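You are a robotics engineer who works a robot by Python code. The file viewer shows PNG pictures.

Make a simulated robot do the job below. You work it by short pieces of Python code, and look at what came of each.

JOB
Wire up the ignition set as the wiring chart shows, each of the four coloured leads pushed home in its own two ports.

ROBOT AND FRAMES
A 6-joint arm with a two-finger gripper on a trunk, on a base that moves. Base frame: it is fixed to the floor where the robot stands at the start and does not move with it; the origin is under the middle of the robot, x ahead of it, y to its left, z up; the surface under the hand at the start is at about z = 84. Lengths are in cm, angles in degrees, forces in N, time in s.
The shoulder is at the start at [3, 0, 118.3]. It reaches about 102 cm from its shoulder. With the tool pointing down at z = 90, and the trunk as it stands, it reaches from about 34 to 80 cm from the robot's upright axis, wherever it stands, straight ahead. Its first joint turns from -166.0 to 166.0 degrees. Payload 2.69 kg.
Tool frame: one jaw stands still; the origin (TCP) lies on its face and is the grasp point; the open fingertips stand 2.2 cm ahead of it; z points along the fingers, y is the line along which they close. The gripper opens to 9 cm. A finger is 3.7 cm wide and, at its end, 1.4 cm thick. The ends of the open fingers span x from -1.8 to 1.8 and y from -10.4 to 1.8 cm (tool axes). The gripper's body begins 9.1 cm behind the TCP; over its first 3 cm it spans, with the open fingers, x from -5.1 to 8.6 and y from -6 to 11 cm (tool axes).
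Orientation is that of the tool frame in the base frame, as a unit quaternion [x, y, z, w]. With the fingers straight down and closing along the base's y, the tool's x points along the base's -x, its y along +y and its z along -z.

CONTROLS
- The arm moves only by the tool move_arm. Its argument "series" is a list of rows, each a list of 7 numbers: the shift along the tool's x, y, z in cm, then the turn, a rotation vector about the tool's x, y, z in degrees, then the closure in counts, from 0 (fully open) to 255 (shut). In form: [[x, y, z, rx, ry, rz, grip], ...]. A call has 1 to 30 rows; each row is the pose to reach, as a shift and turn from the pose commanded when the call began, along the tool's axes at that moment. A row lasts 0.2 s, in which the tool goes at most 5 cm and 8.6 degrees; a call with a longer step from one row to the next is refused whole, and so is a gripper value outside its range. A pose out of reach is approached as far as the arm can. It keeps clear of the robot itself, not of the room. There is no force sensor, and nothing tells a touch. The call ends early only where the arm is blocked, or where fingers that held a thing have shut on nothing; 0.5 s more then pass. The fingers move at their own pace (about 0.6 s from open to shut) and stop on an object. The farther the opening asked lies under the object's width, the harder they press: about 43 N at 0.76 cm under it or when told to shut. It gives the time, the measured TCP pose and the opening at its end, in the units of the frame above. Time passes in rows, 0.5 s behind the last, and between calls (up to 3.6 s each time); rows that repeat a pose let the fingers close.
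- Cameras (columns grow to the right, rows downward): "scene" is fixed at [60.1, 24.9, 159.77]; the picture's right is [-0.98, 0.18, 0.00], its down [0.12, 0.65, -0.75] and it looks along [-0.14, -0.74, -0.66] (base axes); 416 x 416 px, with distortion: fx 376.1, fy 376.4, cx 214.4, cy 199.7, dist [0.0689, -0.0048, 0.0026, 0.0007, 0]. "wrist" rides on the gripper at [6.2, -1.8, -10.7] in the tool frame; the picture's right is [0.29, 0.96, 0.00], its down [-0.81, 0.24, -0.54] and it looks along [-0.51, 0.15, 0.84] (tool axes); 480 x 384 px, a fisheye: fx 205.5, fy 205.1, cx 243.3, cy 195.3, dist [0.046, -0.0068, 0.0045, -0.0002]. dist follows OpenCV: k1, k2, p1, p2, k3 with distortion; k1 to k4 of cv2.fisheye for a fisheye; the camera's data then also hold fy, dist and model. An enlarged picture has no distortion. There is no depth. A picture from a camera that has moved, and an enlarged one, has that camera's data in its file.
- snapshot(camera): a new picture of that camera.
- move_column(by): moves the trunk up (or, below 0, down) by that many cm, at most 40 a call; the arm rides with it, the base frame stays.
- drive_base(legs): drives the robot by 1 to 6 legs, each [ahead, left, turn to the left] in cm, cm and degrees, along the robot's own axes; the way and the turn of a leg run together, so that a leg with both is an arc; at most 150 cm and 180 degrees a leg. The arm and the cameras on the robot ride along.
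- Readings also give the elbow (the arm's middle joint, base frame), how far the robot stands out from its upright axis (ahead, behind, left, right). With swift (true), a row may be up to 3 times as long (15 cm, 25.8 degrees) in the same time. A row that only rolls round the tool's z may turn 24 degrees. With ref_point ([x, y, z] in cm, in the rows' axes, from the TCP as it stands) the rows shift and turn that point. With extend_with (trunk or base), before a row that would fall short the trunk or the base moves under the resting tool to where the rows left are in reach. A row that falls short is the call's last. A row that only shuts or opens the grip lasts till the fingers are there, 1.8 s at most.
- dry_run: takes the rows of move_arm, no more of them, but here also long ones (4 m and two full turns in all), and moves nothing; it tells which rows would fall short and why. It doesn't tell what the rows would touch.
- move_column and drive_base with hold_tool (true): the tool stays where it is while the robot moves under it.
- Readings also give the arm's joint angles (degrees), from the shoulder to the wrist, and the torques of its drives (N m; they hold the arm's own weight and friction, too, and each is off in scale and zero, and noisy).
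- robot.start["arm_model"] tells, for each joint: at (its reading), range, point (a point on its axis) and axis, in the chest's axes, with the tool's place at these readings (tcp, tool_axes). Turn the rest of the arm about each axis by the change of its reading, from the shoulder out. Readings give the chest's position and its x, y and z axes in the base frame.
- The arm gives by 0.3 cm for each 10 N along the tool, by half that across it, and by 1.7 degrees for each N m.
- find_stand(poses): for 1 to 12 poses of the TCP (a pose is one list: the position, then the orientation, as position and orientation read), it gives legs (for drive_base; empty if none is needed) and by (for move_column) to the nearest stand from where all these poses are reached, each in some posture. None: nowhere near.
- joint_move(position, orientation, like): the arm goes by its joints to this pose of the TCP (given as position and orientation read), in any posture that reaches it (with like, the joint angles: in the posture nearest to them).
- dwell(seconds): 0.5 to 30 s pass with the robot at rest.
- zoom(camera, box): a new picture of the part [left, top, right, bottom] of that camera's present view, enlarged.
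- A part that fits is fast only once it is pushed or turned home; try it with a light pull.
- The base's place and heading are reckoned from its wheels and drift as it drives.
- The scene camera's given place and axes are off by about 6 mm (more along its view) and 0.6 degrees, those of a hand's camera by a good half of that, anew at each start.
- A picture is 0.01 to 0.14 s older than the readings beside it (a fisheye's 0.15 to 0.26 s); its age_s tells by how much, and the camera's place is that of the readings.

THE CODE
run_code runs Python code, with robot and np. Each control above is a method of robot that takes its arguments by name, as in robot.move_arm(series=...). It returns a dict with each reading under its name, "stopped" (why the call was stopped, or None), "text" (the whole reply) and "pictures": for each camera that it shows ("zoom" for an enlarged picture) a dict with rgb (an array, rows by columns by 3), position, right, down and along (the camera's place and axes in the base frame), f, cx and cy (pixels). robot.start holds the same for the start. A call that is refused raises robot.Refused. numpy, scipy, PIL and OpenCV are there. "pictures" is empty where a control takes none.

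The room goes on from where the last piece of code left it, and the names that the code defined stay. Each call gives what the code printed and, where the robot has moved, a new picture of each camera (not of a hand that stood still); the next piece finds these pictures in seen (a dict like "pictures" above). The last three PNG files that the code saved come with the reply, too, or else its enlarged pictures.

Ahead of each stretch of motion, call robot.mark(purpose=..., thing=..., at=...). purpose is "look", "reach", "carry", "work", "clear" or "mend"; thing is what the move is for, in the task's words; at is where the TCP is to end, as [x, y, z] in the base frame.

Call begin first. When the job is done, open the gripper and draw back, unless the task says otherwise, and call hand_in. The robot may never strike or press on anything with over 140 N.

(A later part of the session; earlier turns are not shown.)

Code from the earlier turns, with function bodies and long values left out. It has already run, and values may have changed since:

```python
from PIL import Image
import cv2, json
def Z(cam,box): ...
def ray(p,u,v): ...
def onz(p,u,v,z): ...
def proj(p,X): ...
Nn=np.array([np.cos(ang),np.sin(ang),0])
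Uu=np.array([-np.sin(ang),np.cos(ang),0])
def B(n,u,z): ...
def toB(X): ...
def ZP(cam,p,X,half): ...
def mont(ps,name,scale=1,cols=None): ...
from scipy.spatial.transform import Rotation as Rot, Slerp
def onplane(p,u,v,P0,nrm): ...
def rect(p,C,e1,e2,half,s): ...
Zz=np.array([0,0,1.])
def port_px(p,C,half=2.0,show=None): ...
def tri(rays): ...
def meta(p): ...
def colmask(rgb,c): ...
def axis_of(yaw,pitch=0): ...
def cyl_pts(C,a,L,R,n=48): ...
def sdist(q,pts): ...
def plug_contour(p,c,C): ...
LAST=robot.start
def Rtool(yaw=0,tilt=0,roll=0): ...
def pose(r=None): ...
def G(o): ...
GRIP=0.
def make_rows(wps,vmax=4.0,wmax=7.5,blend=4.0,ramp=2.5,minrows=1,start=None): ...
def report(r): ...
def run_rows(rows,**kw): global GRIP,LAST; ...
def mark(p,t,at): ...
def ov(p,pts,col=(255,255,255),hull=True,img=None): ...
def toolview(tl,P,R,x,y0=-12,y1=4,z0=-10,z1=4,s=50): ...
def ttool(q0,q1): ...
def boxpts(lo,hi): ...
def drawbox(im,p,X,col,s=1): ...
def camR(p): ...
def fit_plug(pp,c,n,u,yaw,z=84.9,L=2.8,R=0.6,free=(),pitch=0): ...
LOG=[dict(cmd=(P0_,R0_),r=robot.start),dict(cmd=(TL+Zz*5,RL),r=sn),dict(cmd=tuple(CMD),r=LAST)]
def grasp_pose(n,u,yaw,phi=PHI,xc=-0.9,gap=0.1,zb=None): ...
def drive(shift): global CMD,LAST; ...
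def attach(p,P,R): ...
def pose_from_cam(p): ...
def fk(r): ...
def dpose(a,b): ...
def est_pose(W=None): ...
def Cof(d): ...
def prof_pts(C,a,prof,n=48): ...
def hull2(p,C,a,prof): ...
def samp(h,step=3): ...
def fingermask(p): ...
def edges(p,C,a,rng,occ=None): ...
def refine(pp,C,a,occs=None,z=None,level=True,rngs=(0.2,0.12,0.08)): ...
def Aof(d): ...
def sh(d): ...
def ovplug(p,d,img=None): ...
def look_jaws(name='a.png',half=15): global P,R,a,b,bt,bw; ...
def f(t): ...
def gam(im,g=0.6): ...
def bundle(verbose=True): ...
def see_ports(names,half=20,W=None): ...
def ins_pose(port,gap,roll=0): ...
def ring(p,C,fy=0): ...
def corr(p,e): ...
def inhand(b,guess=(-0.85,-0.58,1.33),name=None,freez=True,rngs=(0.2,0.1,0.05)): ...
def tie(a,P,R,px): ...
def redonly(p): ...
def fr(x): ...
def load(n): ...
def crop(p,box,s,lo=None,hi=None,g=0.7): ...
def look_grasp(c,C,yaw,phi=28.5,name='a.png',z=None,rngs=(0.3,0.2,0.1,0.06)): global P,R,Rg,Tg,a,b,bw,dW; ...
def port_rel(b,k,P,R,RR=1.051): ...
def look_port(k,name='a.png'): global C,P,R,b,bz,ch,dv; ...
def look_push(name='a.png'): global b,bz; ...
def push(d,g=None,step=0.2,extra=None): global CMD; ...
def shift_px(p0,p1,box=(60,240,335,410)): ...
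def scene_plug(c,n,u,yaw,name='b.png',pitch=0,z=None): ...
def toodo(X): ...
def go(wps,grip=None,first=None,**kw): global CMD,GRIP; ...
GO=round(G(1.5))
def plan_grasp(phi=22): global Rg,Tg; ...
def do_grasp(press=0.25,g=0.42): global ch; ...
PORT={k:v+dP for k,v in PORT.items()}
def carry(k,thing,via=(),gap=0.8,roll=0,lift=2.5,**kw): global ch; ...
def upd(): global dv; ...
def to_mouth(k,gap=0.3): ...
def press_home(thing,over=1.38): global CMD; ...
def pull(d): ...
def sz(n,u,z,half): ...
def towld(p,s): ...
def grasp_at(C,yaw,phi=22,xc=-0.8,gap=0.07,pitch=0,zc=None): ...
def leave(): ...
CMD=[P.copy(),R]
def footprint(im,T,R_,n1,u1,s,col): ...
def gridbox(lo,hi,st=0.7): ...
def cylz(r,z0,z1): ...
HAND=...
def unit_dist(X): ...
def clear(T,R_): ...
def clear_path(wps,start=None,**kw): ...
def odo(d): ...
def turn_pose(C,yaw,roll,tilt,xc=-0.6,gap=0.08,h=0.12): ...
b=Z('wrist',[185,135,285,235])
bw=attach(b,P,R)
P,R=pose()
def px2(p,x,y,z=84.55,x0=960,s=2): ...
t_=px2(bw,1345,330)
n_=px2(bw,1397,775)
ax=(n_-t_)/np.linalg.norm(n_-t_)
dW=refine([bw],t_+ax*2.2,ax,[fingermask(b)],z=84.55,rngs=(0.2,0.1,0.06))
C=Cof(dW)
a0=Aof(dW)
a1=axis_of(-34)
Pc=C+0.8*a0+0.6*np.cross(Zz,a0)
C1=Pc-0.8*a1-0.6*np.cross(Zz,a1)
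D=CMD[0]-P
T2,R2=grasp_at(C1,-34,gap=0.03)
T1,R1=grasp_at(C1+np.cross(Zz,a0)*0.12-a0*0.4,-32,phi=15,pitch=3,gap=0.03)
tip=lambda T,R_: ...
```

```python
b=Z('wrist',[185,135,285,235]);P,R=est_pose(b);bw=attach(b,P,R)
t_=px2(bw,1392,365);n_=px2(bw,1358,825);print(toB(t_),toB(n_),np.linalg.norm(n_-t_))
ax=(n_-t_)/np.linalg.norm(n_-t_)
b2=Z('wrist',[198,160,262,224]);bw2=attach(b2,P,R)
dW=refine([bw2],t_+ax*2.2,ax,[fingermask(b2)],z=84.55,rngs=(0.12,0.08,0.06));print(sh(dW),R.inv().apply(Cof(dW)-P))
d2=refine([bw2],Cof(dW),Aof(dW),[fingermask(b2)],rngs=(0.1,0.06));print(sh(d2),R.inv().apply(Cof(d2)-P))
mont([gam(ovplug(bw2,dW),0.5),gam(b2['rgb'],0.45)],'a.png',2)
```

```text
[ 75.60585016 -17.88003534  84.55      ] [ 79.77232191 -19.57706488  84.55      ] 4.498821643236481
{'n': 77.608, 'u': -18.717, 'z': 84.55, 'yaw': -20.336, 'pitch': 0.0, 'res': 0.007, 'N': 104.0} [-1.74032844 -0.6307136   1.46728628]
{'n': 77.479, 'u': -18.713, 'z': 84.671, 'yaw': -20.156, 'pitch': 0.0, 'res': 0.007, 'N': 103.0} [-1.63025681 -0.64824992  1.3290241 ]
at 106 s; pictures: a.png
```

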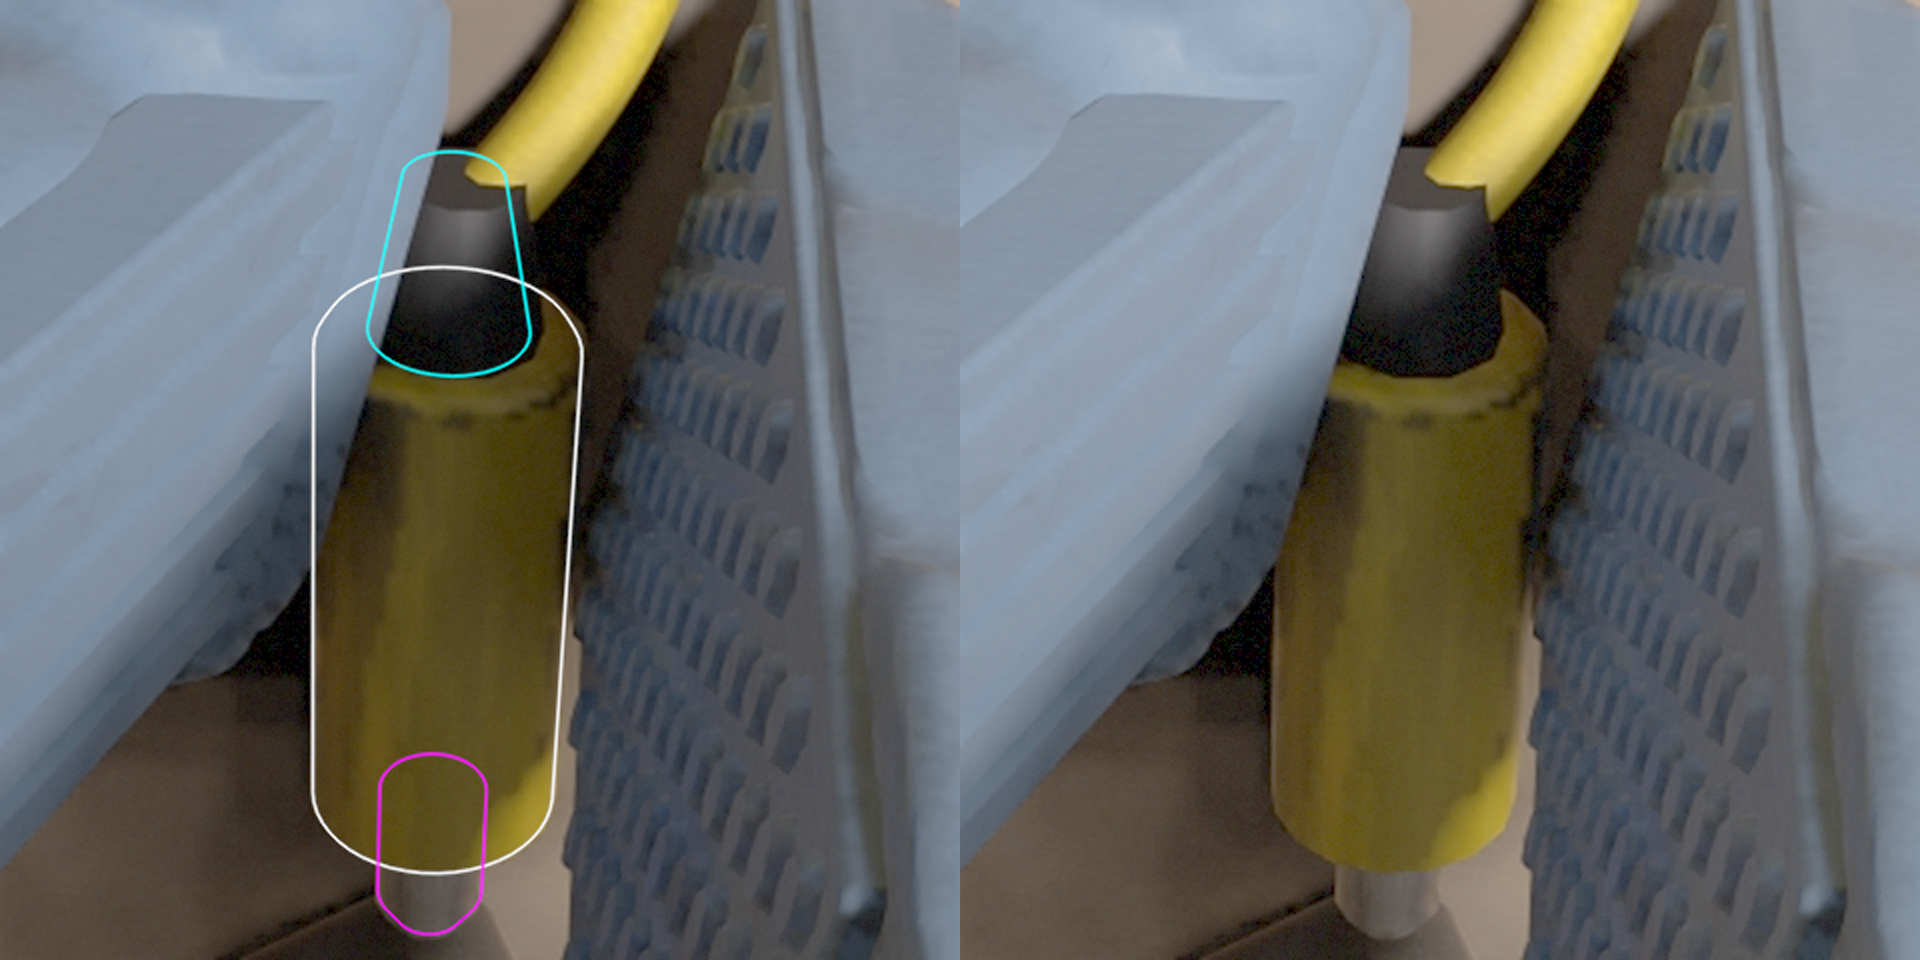

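```python
go([(CMD[0]-Zz*0.35,CMD[1],GRIP)],vmax=1.0,grip=[G(1.0),G(1.0),G(0.42)])
look_jaws(half=22);ch=inhand(b,(-1.6,-0.585,1.27),name='b.png',rngs=(0.3,0.15,0.08,0.05));print('h',-R.apply(ch)[2])
```

```text
t 107.6 TCP(n,u,z) [ 76.25 -17.74  86.1 ] open 0.83 stopped None 
  j [47.4, 62.0, 0.0, 76.7, 34.7, 39.7, -10.0] tq [0.69, -23.73, 0.33, -8.53, 0.23, -0.49, 0.05] trunk [-25.2, 28.8]
  rows 5 err [ 0.03 -0.24  0.19  0.27 -0.18  0.03]
in hand [-1.894 -0.572  1.427] [0.004, 0.012, 0.003, 0.005]
h 1.536055621958048
at 108 s; pictures: scene, wrist, a.png, b.png
```

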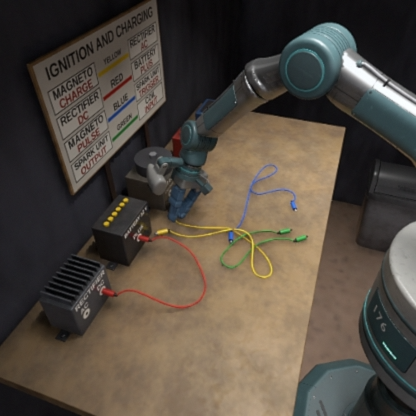

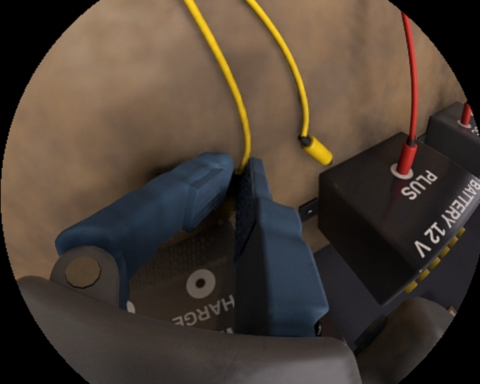

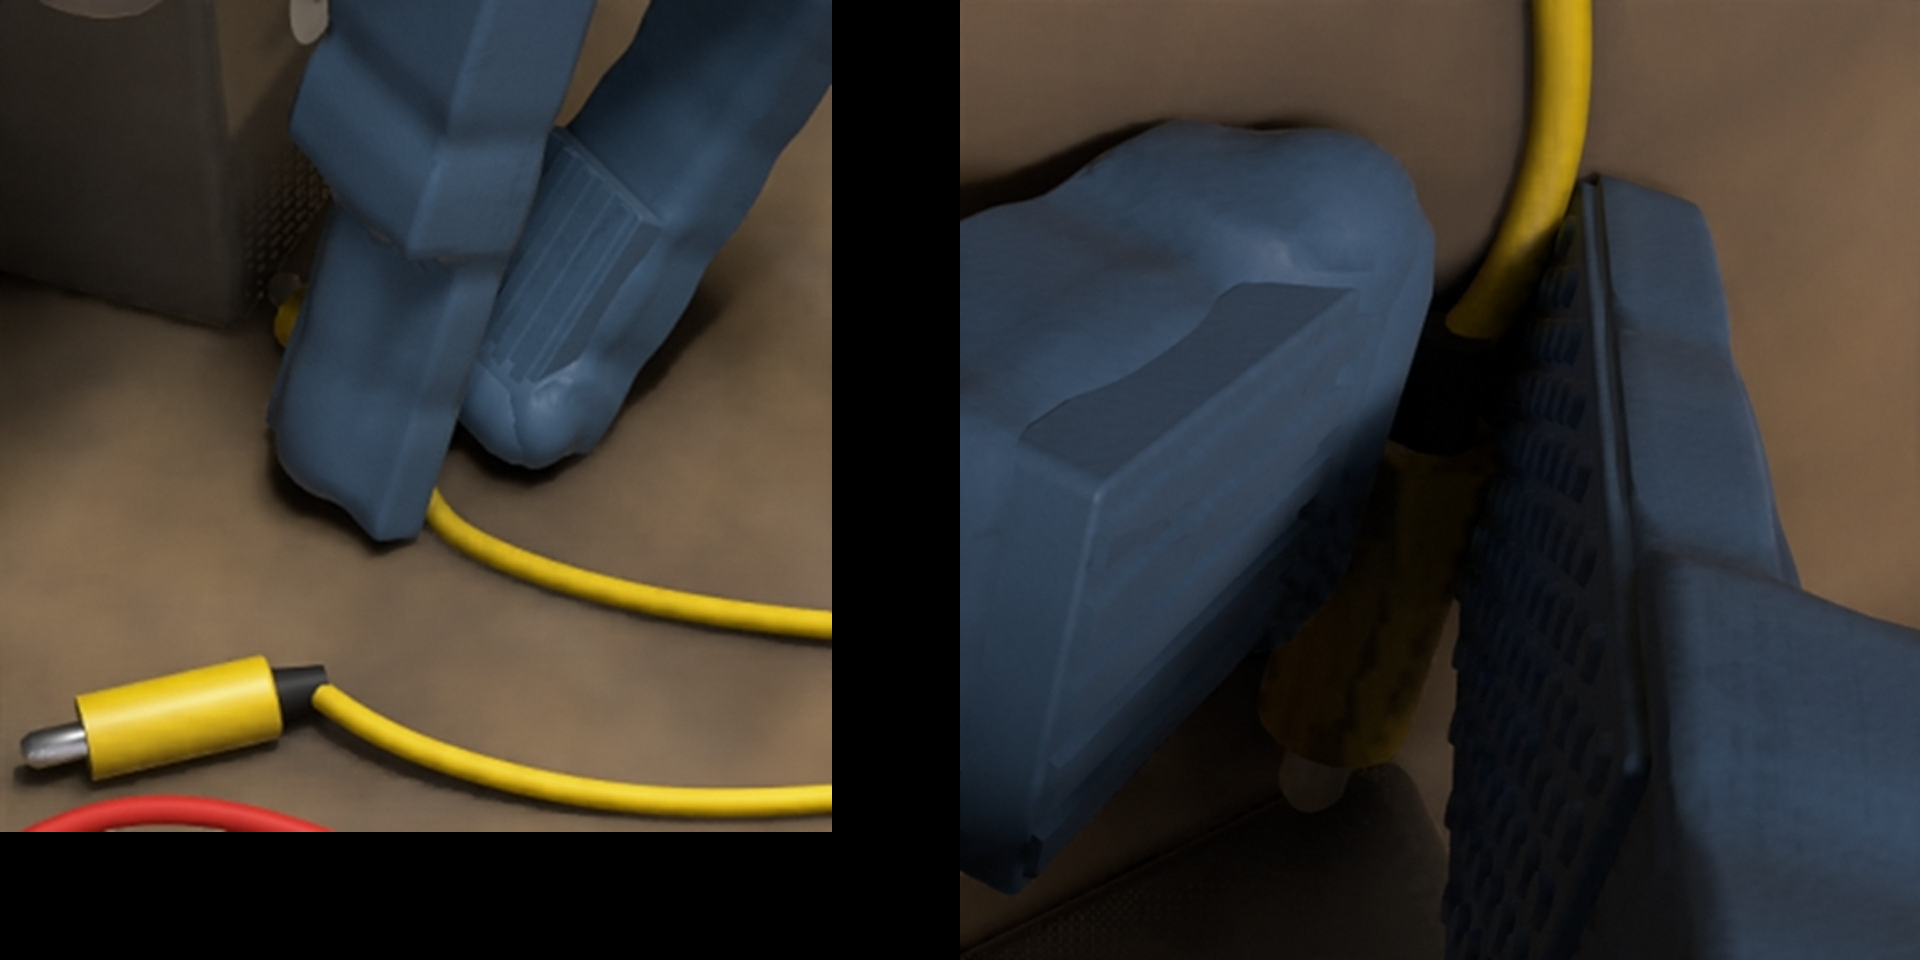

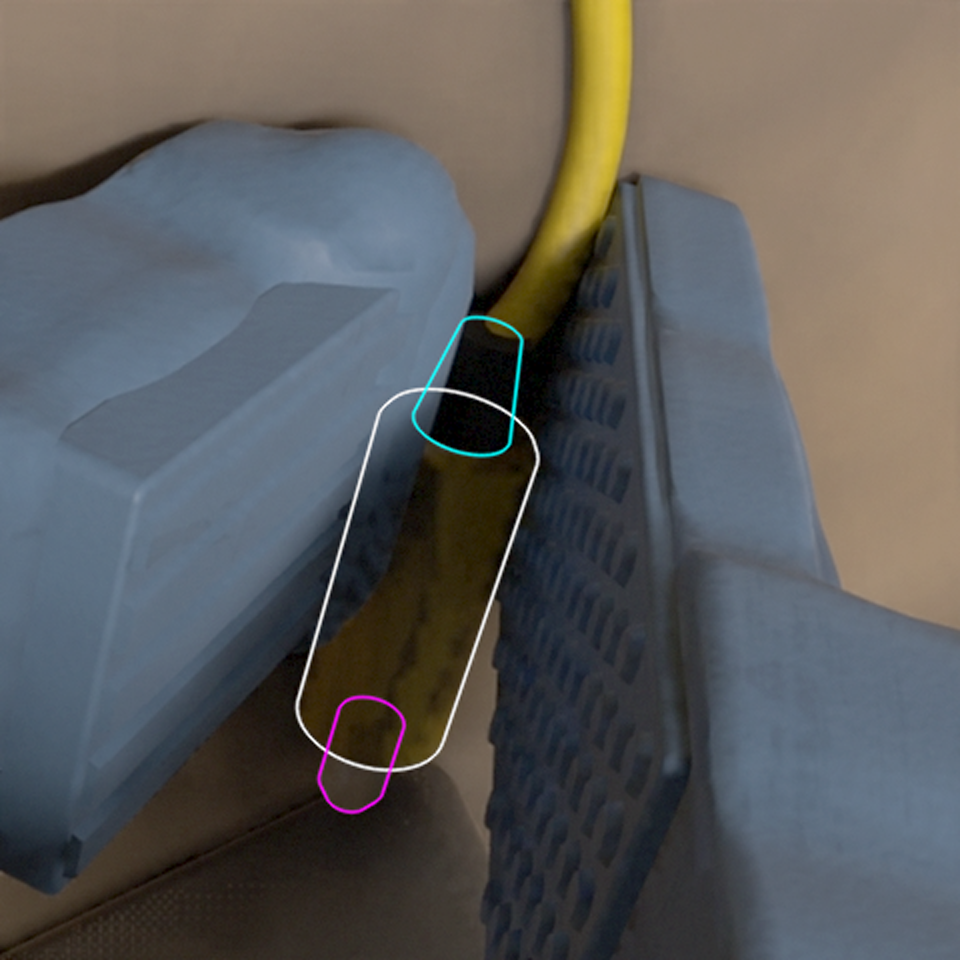

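```python
ch=np.array([-1.8,-0.58,1.33]);Cn=P+R.apply(ch);print(toB(Cn))
for n_,u_,yw in ((75.6,-20.3,-25),(75.3,-20.3,-20),(75.0,-20.5,-15),(75.4,-19.5,-30)):
    print(n_,u_,yw,clear(*grasp_at(B(n_,u_,84.55),yw)))
print(toB(CMD[0]),toB(PORT['CHARGE']))
ch0=ch.copy();ch=np.array([-0.85,-0.58,1.3])
for roll in (0,10,22): print(roll,clear(*ins_pose('CHARGE',-0.9,roll)))
ch=ch0
```

```text
[ 77.69648943 -18.7590333   84.59949383]
75.6 -20.3 -25 (1.21, 'box', 'mag')
75.3 -20.3 -20 (1.23, 'box', 'mag')
75.0 -20.5 -15 (1.26, 'box', 'mag')
75.4 -19.5 -30 (1.71, 'box', 'mag')
[ 76.2165472  -17.50266394  85.91125704] [ 79.92406101 -22.81199031  88.38      ]
0 (0.4, 'fix', 'mag')
10 (0.34, 'body', 'fly')
22 (-0.34, 'box', 'fly')
at 108 s; pictures: none, as the robot has not moved
```

```python
C2=B(75.5,-20.3,84.6);R2=Rtool(-25,0,22);T2=CMD[0]+(C2-R2.apply(ch))-(Cn-CMD[1].apply(ch));T2[2]=CMD[0][2]+0.22
mark('mend','first plug of the yellow lead: draw it back for a deeper grip',T2)
go([(CMD[0]+Zz*0.6-Nn*0.2,CMD[1],GRIP),(T2+Zz*0.4,R2,GRIP),(T2,R2,GRIP)],vmax=1.0,wmax=5,blend=0.3,ramp=1.5,grip=[GRIP,G(1.5),G(1.5)])
look_grasp('Y',B(75.5,-20.3,84.6),-25,22,rngs=(0.45,0.3,0.2,0.1,0.06));print(R.inv().apply(Cof(dW)-P))
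```

```text
t 109.5 TCP(n,u,z) [ 73.83 -19.4   86.06] open 1.29 stopped None 
  j [49.7, 61.5, 0.0, 77.6, 32.8, 43.4, -19.4] tq [2.7, -24.16, 0.19, -8.7, -0.27, -0.53, -0.06] trunk [-25.2, 28.8]
  rows 8 err [-0.04 -0.11 -0.07 -0.01 -0.09  0.17]
{'n': 75.916, 'u': -20.555, 'z': 84.636, 'yaw': -16.32, 'pitch': 0.0, 'res': 0.006, 'N': 119.0} TCP [ 73.9  -19.45  86.09] to go [ 1.29 -0.74 -0.07  0.02  0.1   8.46]
[-2.29405038 -0.69056629  1.29392062]
at 110 s; pictures: scene, wrist, a.png
```

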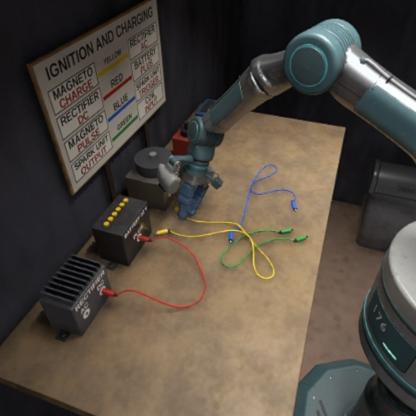

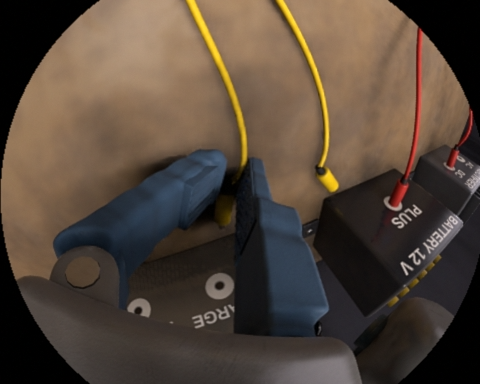

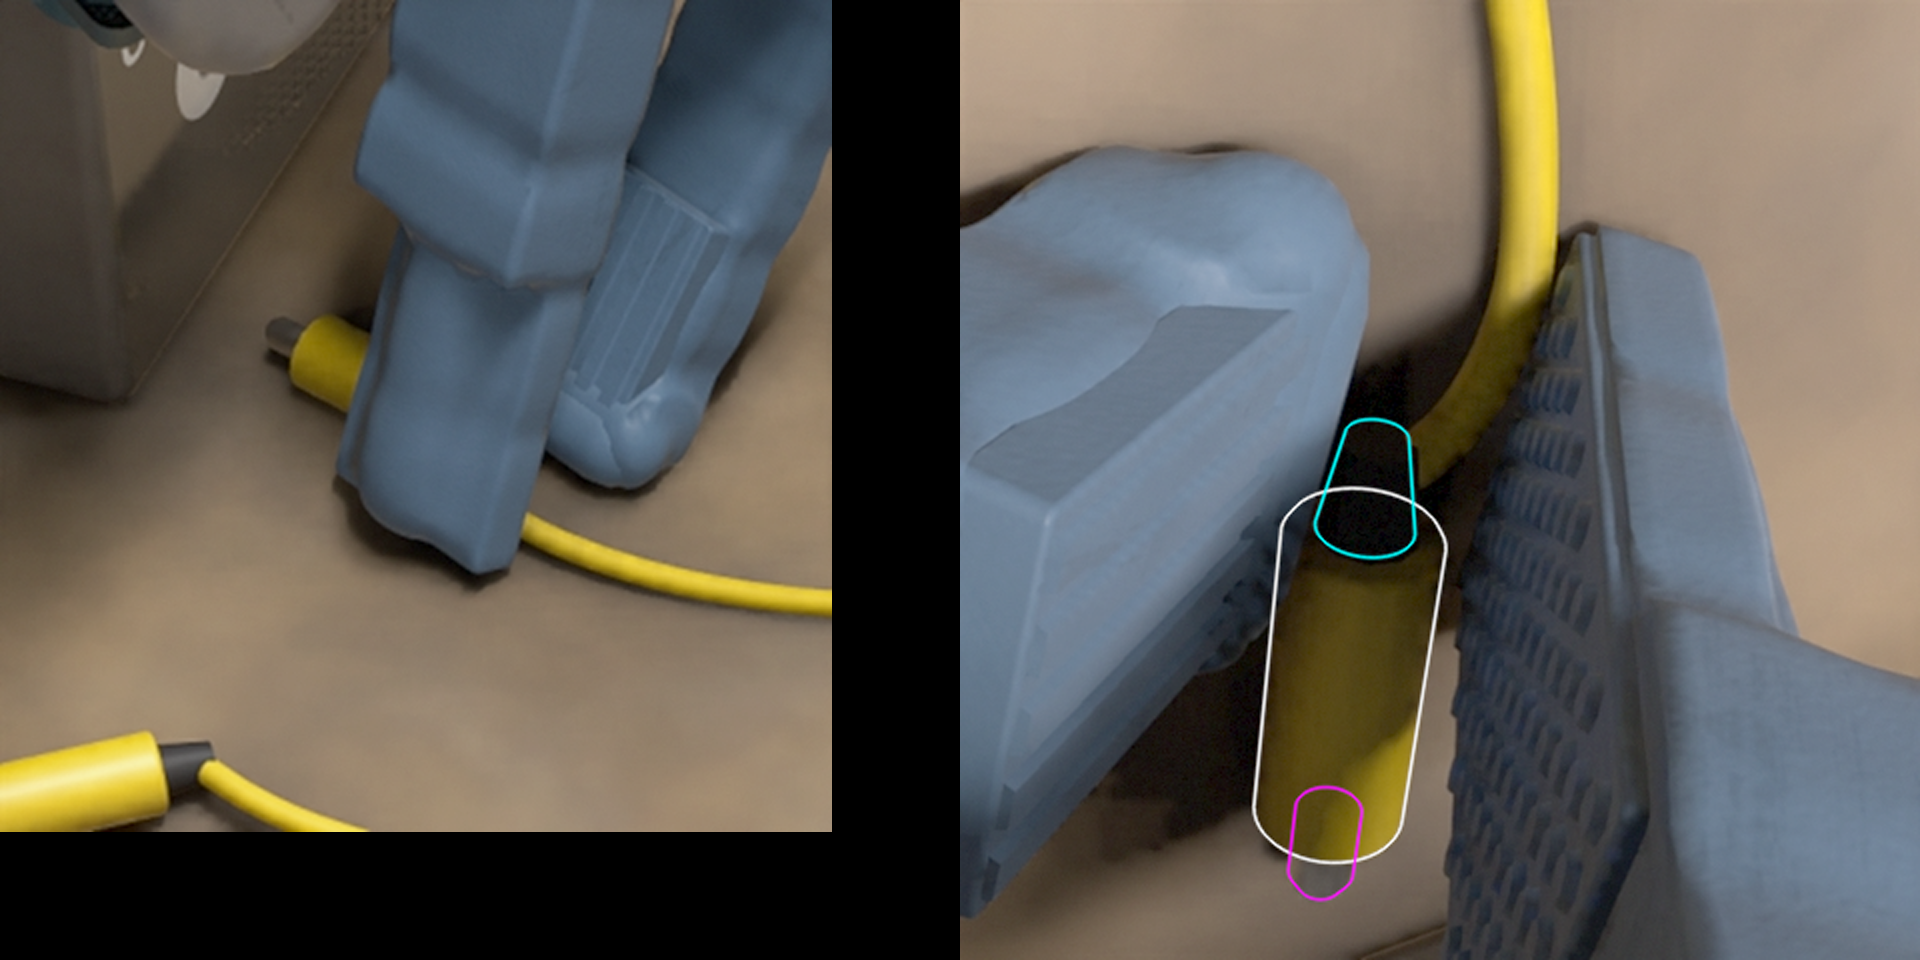

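```python
look_grasp('Y',Cof(dW),dW['yaw'],22,z=1,rngs=(0.3,0.2,0.1,0.06))
D=CMD[0]-P;T2,R2=grasp_at(Cof(dW),-21,gap=0.22,xc=-0.75);T2[2]=P[2]+0.15;print(toB(T2-P),clear(T2-Zz*0.2,R2))
assert clear(T2-Zz*0.2,R2)[0]>0.45
mark('reach','first plug of the yellow lead',T2)
go([(CMD[0]+Zz*0.3+Uu*0.15,CMD[1],G(1.9)),(T2+D,R2,G(1.9))],vmax=0.8,blend=0.2,ramp=1.5,grip=[G(1.9)])
look_grasp('Y',Cof(dW),dW['yaw'],22,rngs=(0.45,0.3,0.2,0.1,0.06));print(R.inv().apply(Cof(dW)-P))
```

```text
{'n': 75.917, 'u': -20.556, 'z': 84.636, 'yaw': -16.292, 'pitch': 0.0, 'res': 0.006, 'N': 120.0} TCP [ 73.9  -19.45  86.09] to go [ 1.29 -0.74 -0.07  0.02  0.1   8.49]
[ 1.43174047 -0.5470807   0.15      ] (0.66, 'box', 'mag')
t 110.7 TCP(n,u,z) [ 74.98 -20.26  86.44] open 1.84 stopped None 
  j [49.7, 63.7, 0.0, 71.8, 29.6, 47.9, -18.7] tq [-1.72, -25.43, 0.21, -9.96, 1.03, -0.95, -0.2] trunk [-25.2, 28.8]
  rows 5 err [-0.32 -0.42  0.16 -0.34  0.49 -0.57]
{'n': 76.407, 'u': -20.888, 'z': 84.573, 'yaw': -15.281, 'pitch': 0.0, 'res': 0.006, 'N': 132.0} TCP [ 75.   -20.31  86.39] to go [ 0.67 -0.22 -0.43  0.36 -0.35  6.27]
[-1.52428717 -0.68406666  1.67958665]
at 111 s; pictures: scene, wrist, a.png
```

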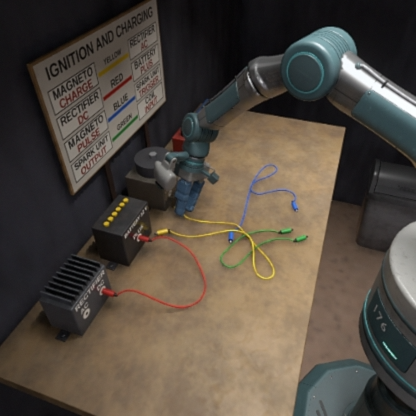

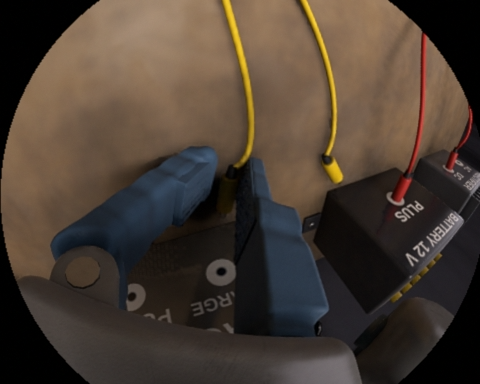

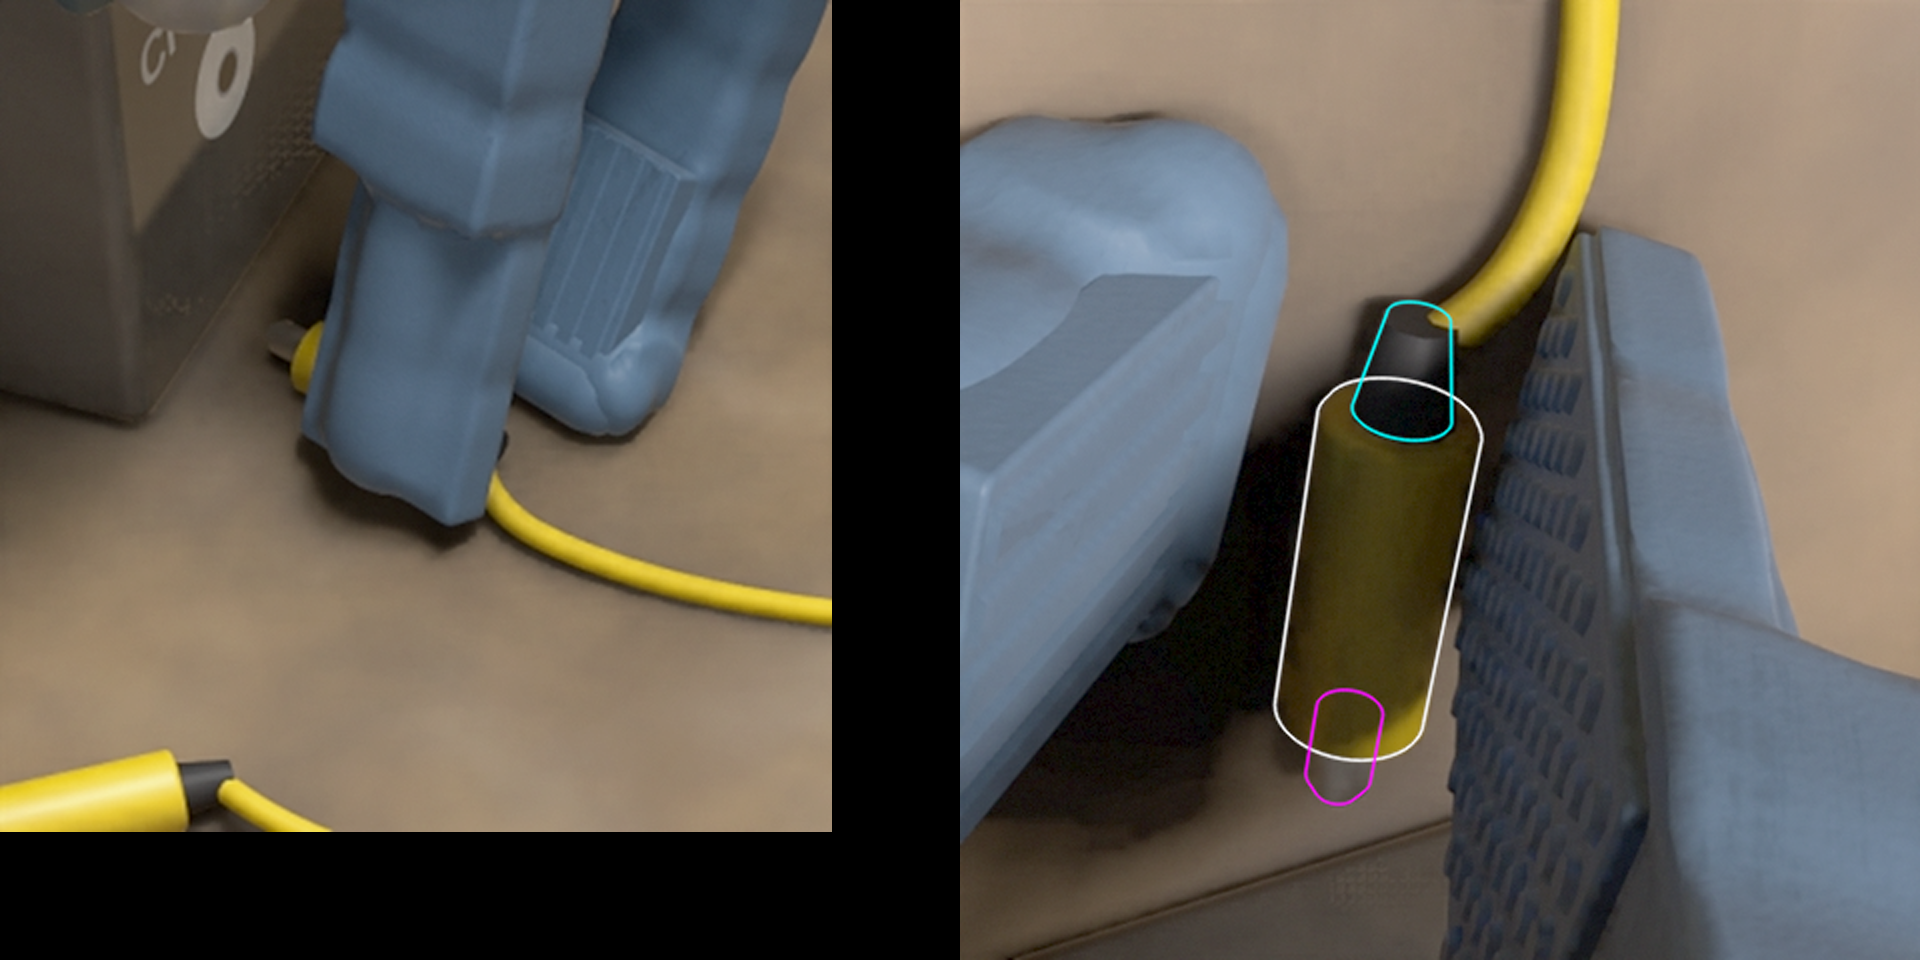

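```python
print(sorted((round(float(v),2),h,k) for h,pts in HAND.items() for k,v in unit_dist(P+R.apply(pts)).items())[:6])
print(LAST['text'])
a1=sz(79,-22,95,22);a2=sz(77,-20,100,50)
mont([gam(a1['rgb'],0.6),gam(a2['rgb'],0.6)],'a.png',2)
for l in LOG[-8:]:
    r=l['r'];print([k for k in r if 'orq' in k or 'oint' in k] if l is LOG[-8] else '',dpose(pose(r),l['cmd']))
```

```text
[(1.11, 'box', 'mag'), (1.71, 'box', 'fly'), (2.73, 'fix', 'mag'), (2.73, 'hous', 'mag'), (2.98, 'body', 'mag'), (3.24, 'wrist', 'fly')]
clock: 110.7
position: [54.52, -55.32, 86.44]
orientation: [0.43, 0.883, 0.169, 0.079]
opening: 1.84
joint angles: [49.7, 63.7, 0.0, 71.8, 29.6, 47.9, -18.7]
joint torques: [-1.72, -25.43, 0.21, -9.96, 1.03, -0.95, -0.2]
elbow: [28.77, -38.49, 132.81]
joints allow a turn about the tool's z of: [190.0, -150.0]
trunk travel left (down, up): [-25.2, 28.8]
robot x, y, heading: [1.36, -8.81, -0.1]
stands out: [62.3, 27.0, 27.0, 57.3]
chest position: [1.51, -9.5, 118.39]
chest axes: [[1.0, -0.0023, -0.0013], [0.0023, 1.0, 0.002], [0.0013, -0.002, 1.0]]
['joint angles', 'joint torques', "joints allow a turn about the tool's z of"] [-0.04 -0.23 -0.02 -0.07  0.16  0.11]
 [ 0.05  0.04 -0.26  0.17 -0.15 -0.13]
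 [-0.08 -0.29 -0.3   0.34  0.1  -0.12]
 [-0.02 -0.26 -0.16  0.07  0.37 -0.15]
 [ 0.03 -0.18 -0.06 -0.22 -0.1   0.31]
 [ 0.03 -0.24  0.19  0.27 -0.18  0.03]
 [-0.04 -0.11 -0.07 -0.01 -0.09  0.17]
 [-0.32 -0.42  0.16 -0.34  0.49 -0.57]
at 111 s; pictures: a.png
```

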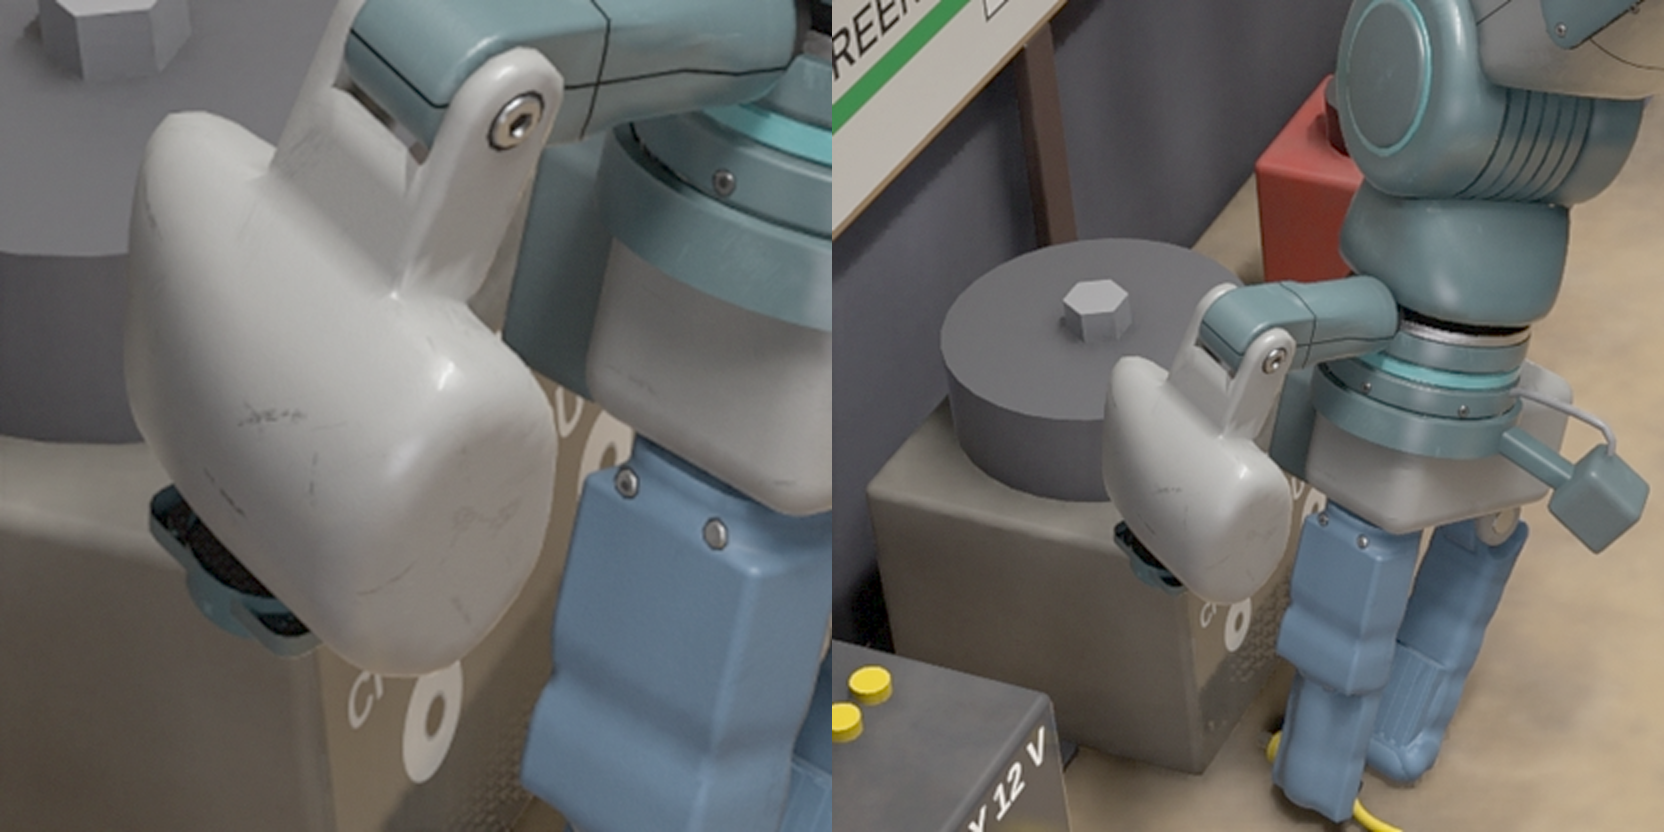

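```python
am=robot.start['arm_model'];print(am)
def toW(X):
    Y=X.copy()
    for _ in range(3): Y=Y+X-toodo(Y)
    return Y
def lines(p,segs,col,img):
    for A_,B_ in segs:
        q=proj(p,np.array([toW(A_),toW(B_)]))*2;cv2.line(img,tuple(q[0].round().astype(int)),tuple(q[1].round().astype(int)),col,1)
import itertools
def boxsegs(lo,hi,f):
    c=[np.array(v) for v in itertools.product(*zip(lo,hi))]
    return [(f(x),f(y)) for x,y in itertools.combinations(c,2) if (x!=y).sum()==1]
a1=sz(79,-24,93,30)
img=cv2.resize(np.asarray(gam(a1['rgb'],0.6)).astype(np.uint8),None,fx=2,fy=2,interpolation=cv2.INTER_CUBIC)
lines(a1,boxsegs((-5.1,-1.6,-12.3),(-2.7,1.6,-9.1),lambda v:P+R.apply(v)),(255,0,0),img)
lines(a1,boxsegs((79.93,-33,83.95),(92,-18.6,94.7),lambda v:B(*v)),(0,255,0),img)
lines(a1,boxsegs((-1.8,0,-9),(1.8,2.2,2.2),lambda v:P+R.apply(v)),(255,255,0),img)
Image.fromarray(img).resize((1248,1248)).save('a.png')
```

```text
{'at': [47.12, 6.62, 0.0, 114.66, 0.01, 58.69, -47.12], 'range': [[-164.0, 164.0], [-84.0, 118.0], [0.0, 0.0], [2.0, 147.0], [-164.0, 164.0], [-115.0, 115.0], [-172.0, 172.0]], 'point': [[2.84, 0.13, -17.24], [2.81, 0.15, 0.07], [3.75, -0.86, 12.16], [8.61, -6.1, 39.92], [16.97, -15.11, 37.11], [31.8, -31.07, 23.93], [31.82, -31.08, 16.93]], 'axis': [[0.0016, -0.0013, -1.0], [0.7328, 0.6805, 0.0003], [0.0, 0.0, 0.0], [0.7328, 0.6805, 0.0003], [0.5824, -0.6269, -0.5175], [0.7328, 0.6804, 0.0004], [0.0021, -0.0017, -1.0]], 'slides': [False, False, False, False, False, False, False], 'tcp': [31.85, -31.11, 0.13], 'tool_axes': [[-1.0, 0.0, -0.0021], [0.0, 1.0, -0.0017], [0.0021, -0.0017, -1.0]]}
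at 111 s; pictures: a.png
```

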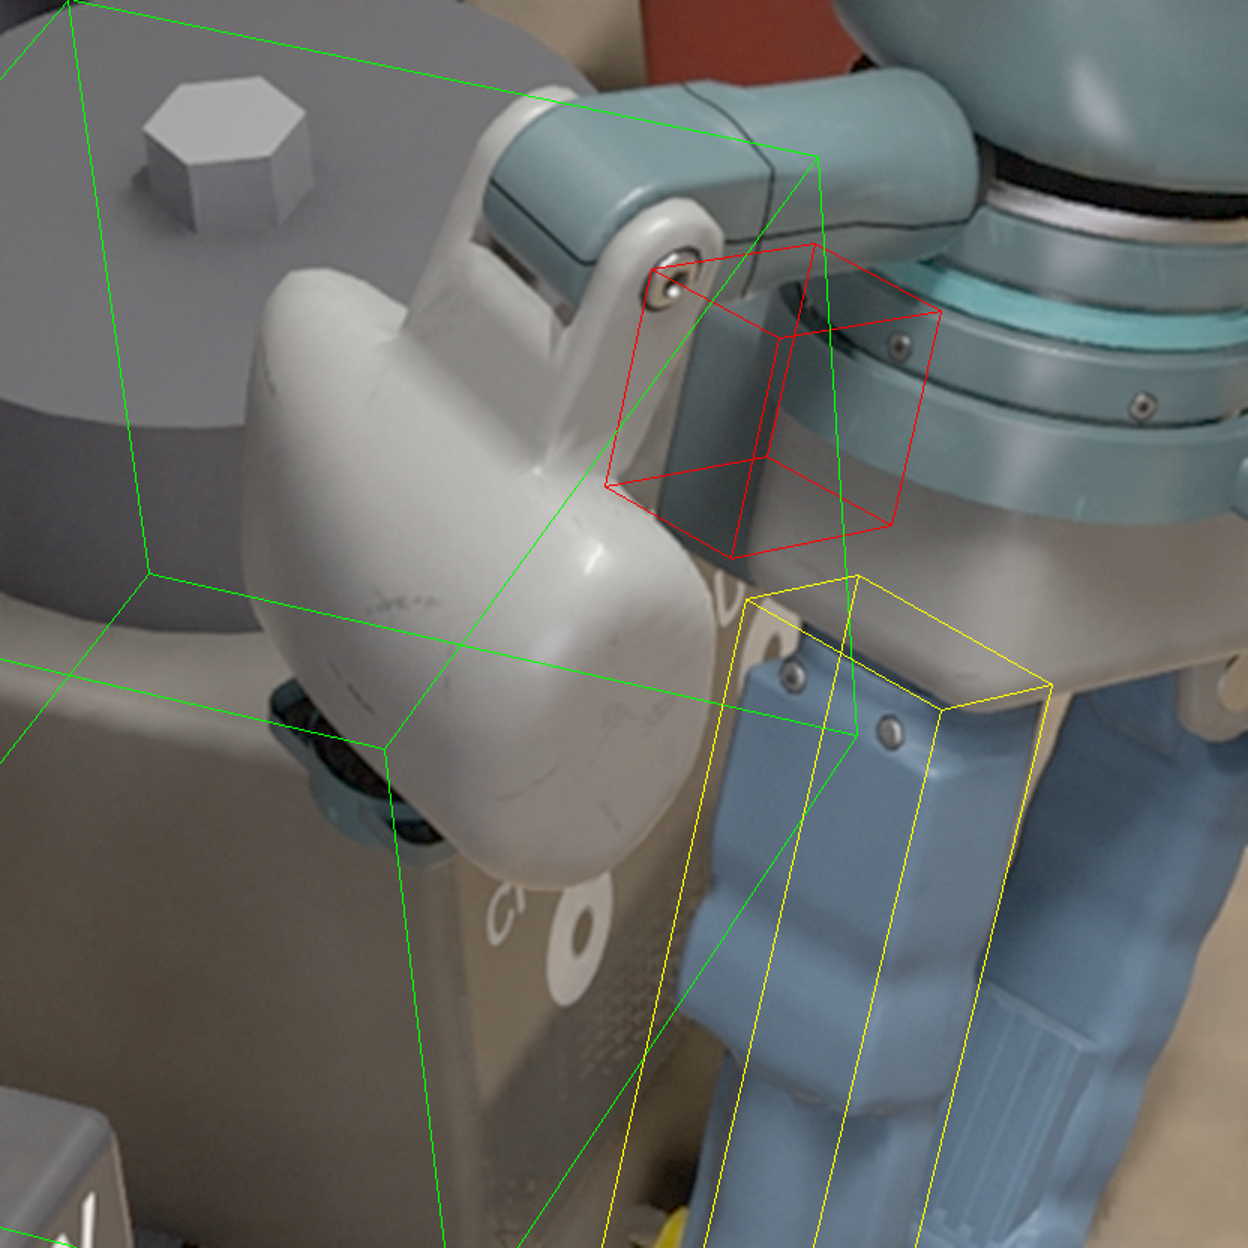

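```python
def fk(r):
    q=np.array(r['joint angles'])-np.array(am['at']);pts=np.array(am['point'],float);axs=np.array(am['axis'],float)
    for i in range(7):
        if i==2: continue
        Ri=Rot.from_rotvec(np.radians(q[i])*axs[i]/np.linalg.norm(axs[i]))
        pts[i+1:]=pts[i]+Ri.apply(pts[i+1:]-pts[i]) if i<6 else pts[i+1:]
        if i<6: axs[i+1:]=Ri.apply(axs[i+1:])
    M=np.array(r['chest axes']).T
    return np.array(r['chest position'])+pts@M.T,axs@M.T
pts,axs=fk(LAST);print(np.array([toB(p) for p in pts]).round(1))
dt=np.array([-1.9,1.5,0,-0.4,0.6,-0.6,-0.2]);sg=np.array([0.4,1.2,1,0.4,0.12,0.12,0.04])
for nm,pt in dict(boxL=(-5.1,1.6,-9.1),boxR=(-5.1,-1.6,-9.1),boxT=(-5.1,1.6,-12.3),hous=(-4.5,9,-9.1),tip=(0,0,2.2),tipr=(1.5,0,2.2),body=(-2.7,-6,-9.1)).items():
    X=P+R.apply(pt);J=np.cross(axs,X-pts)/100
    F,res,_,_=np.linalg.lstsq(-J/sg[:,None],dt/sg,rcond=None);print(nm,toB(X).round(1),toB(F).round(1),res.round(1))
for l in LOG[-12:]: print(l['r']['clock'],l['r']['joint torques'])
```

```text
[[  8.5  -5.9 101.1]
 [  8.5  -5.9 118.5]
 [ 18.7  -9.5 123.8]
 [ 44.4 -18.6 132.9]
 [ 54.9 -22.4 127.1]
 [ 71.8 -28.3 108.9]
 [ 72.7 -25.9 102.4]]
boxL [ 79.1 -23.9  95.4] [-6.3 -2.1  2.2] [20.9]
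boxR [ 78.  -26.7  94.2] [-7.7 -0.8  5.3] [10.1]
boxT [ 78.7 -25.   98.4] [-6.7 -1.9  1.9] [27.5]
hous [ 81.1 -17.3  98.1] [-2.2 -2.7 -1.5] [47.4]
tip [ 75.3 -19.6  84.3] [-4.3 -2.2  3.7] [22.9]
tipr [ 73.9 -19.   84.4] [-3.9 -2.   3.9] [29.7]
body [ 74.3 -29.6  92.6] [-4.6 -1.1  3.7] [19.2]
87.8 [1.55, -23.48, -0.14, -7.13, 0.14, 0.35, -0.04]
89.8 [3.0, -19.8, 0.02, -7.22, -0.62, -0.27, -0.06]
91.9 [0.29, -21.11, 0.04, -7.39, 0.04, -0.06, -0.06]
92.6 [1.3, -20.32, 0.36, -5.99, 0.1, 0.09, -0.07]
96.5 [1.07, -20.31, -0.14, -6.53, 0.2, -0.08, -0.03]
100.1 [0.77, -28.39, 0.09, -9.38, 0.36, -0.27, -0.01]
101.1 [0.64, -27.71, 0.23, -9.28, 0.25, -0.36, -0.04]
103.6 [0.02, -27.58, 0.48, -9.42, 0.27, -0.16, -0.03]
105.8 [0.28, -25.74, -0.04, -9.2, 0.42, -0.33, 0.0]
107.6 [0.69, -23.73, 0.33, -8.53, 0.23, -0.49, 0.05]
109.5 [2.7, -24.16, 0.19, -8.7, -0.27, -0.53, -0.06]
110.7 [-1.72, -25.43, 0.21, -9.96, 1.03, -0.95, -0.2]
at 111 s; pictures: none, as the robot has not moved
```

```python
X=P+R.apply((0,-3.2,1.2));J=np.cross(axs,X-pts)/100
F,res,_,_=np.linalg.lstsq(-J/sg[:,None],dt/sg,rcond=None);print('moving tip',toB(X).round(1),toB(F).round(1),res.round(1))
T2,R2=grasp_at(Cof(dW),-25,gap=0.16,xc=-0.95);print(toB(T2),clear(T2+Zz*0.1,R2))
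assert clear(T2+Zz*0.1,R2)[0]>0.5 and res[0]<10
D=B(0.0,0.17,0);E=T2+D;E[2]=85.88
go([(E+Zz*0.5,R2,GO),(E,R2,GO)],first=GO,vmax=0.6,blend=0.1,ramp=1.2,grip=[G(1.05),G(1.05),G(0.42)])
look_jaws(half=22);ch=inhand(b,(-1.1,-0.585,1.3),name='b.png',rngs=(0.4,0.2,0.1,0.05));print('h',-R.apply(ch)[2])
```

```text
moving tip [ 74.1 -22.7  84.1] [-4.7 -2.   4.4] [4.1]
[ 75.6492348  -20.26575736  85.95773339] (0.62, 'box', 'mag')
t 113.2 TCP(n,u,z) [ 75.58 -20.3   86.06] open 0.88 stopped None 
  j [49.9, 64.1, 0.0, 72.0, 31.4, 46.2, -17.2] tq [1.53, -24.39, 0.04, -9.07, 0.12, -0.66, 0.08] trunk [-25.2, 28.8]
  rows 7 err [-0.07 -0.21  0.18  0.12 -0.06  0.03]
in hand [-1.173 -0.59   1.301] [0.007, 0.014, 0.007, 0.007]
h 1.4269529026961547
at 113 s; pictures: scene, wrist, a.png, b.png
```

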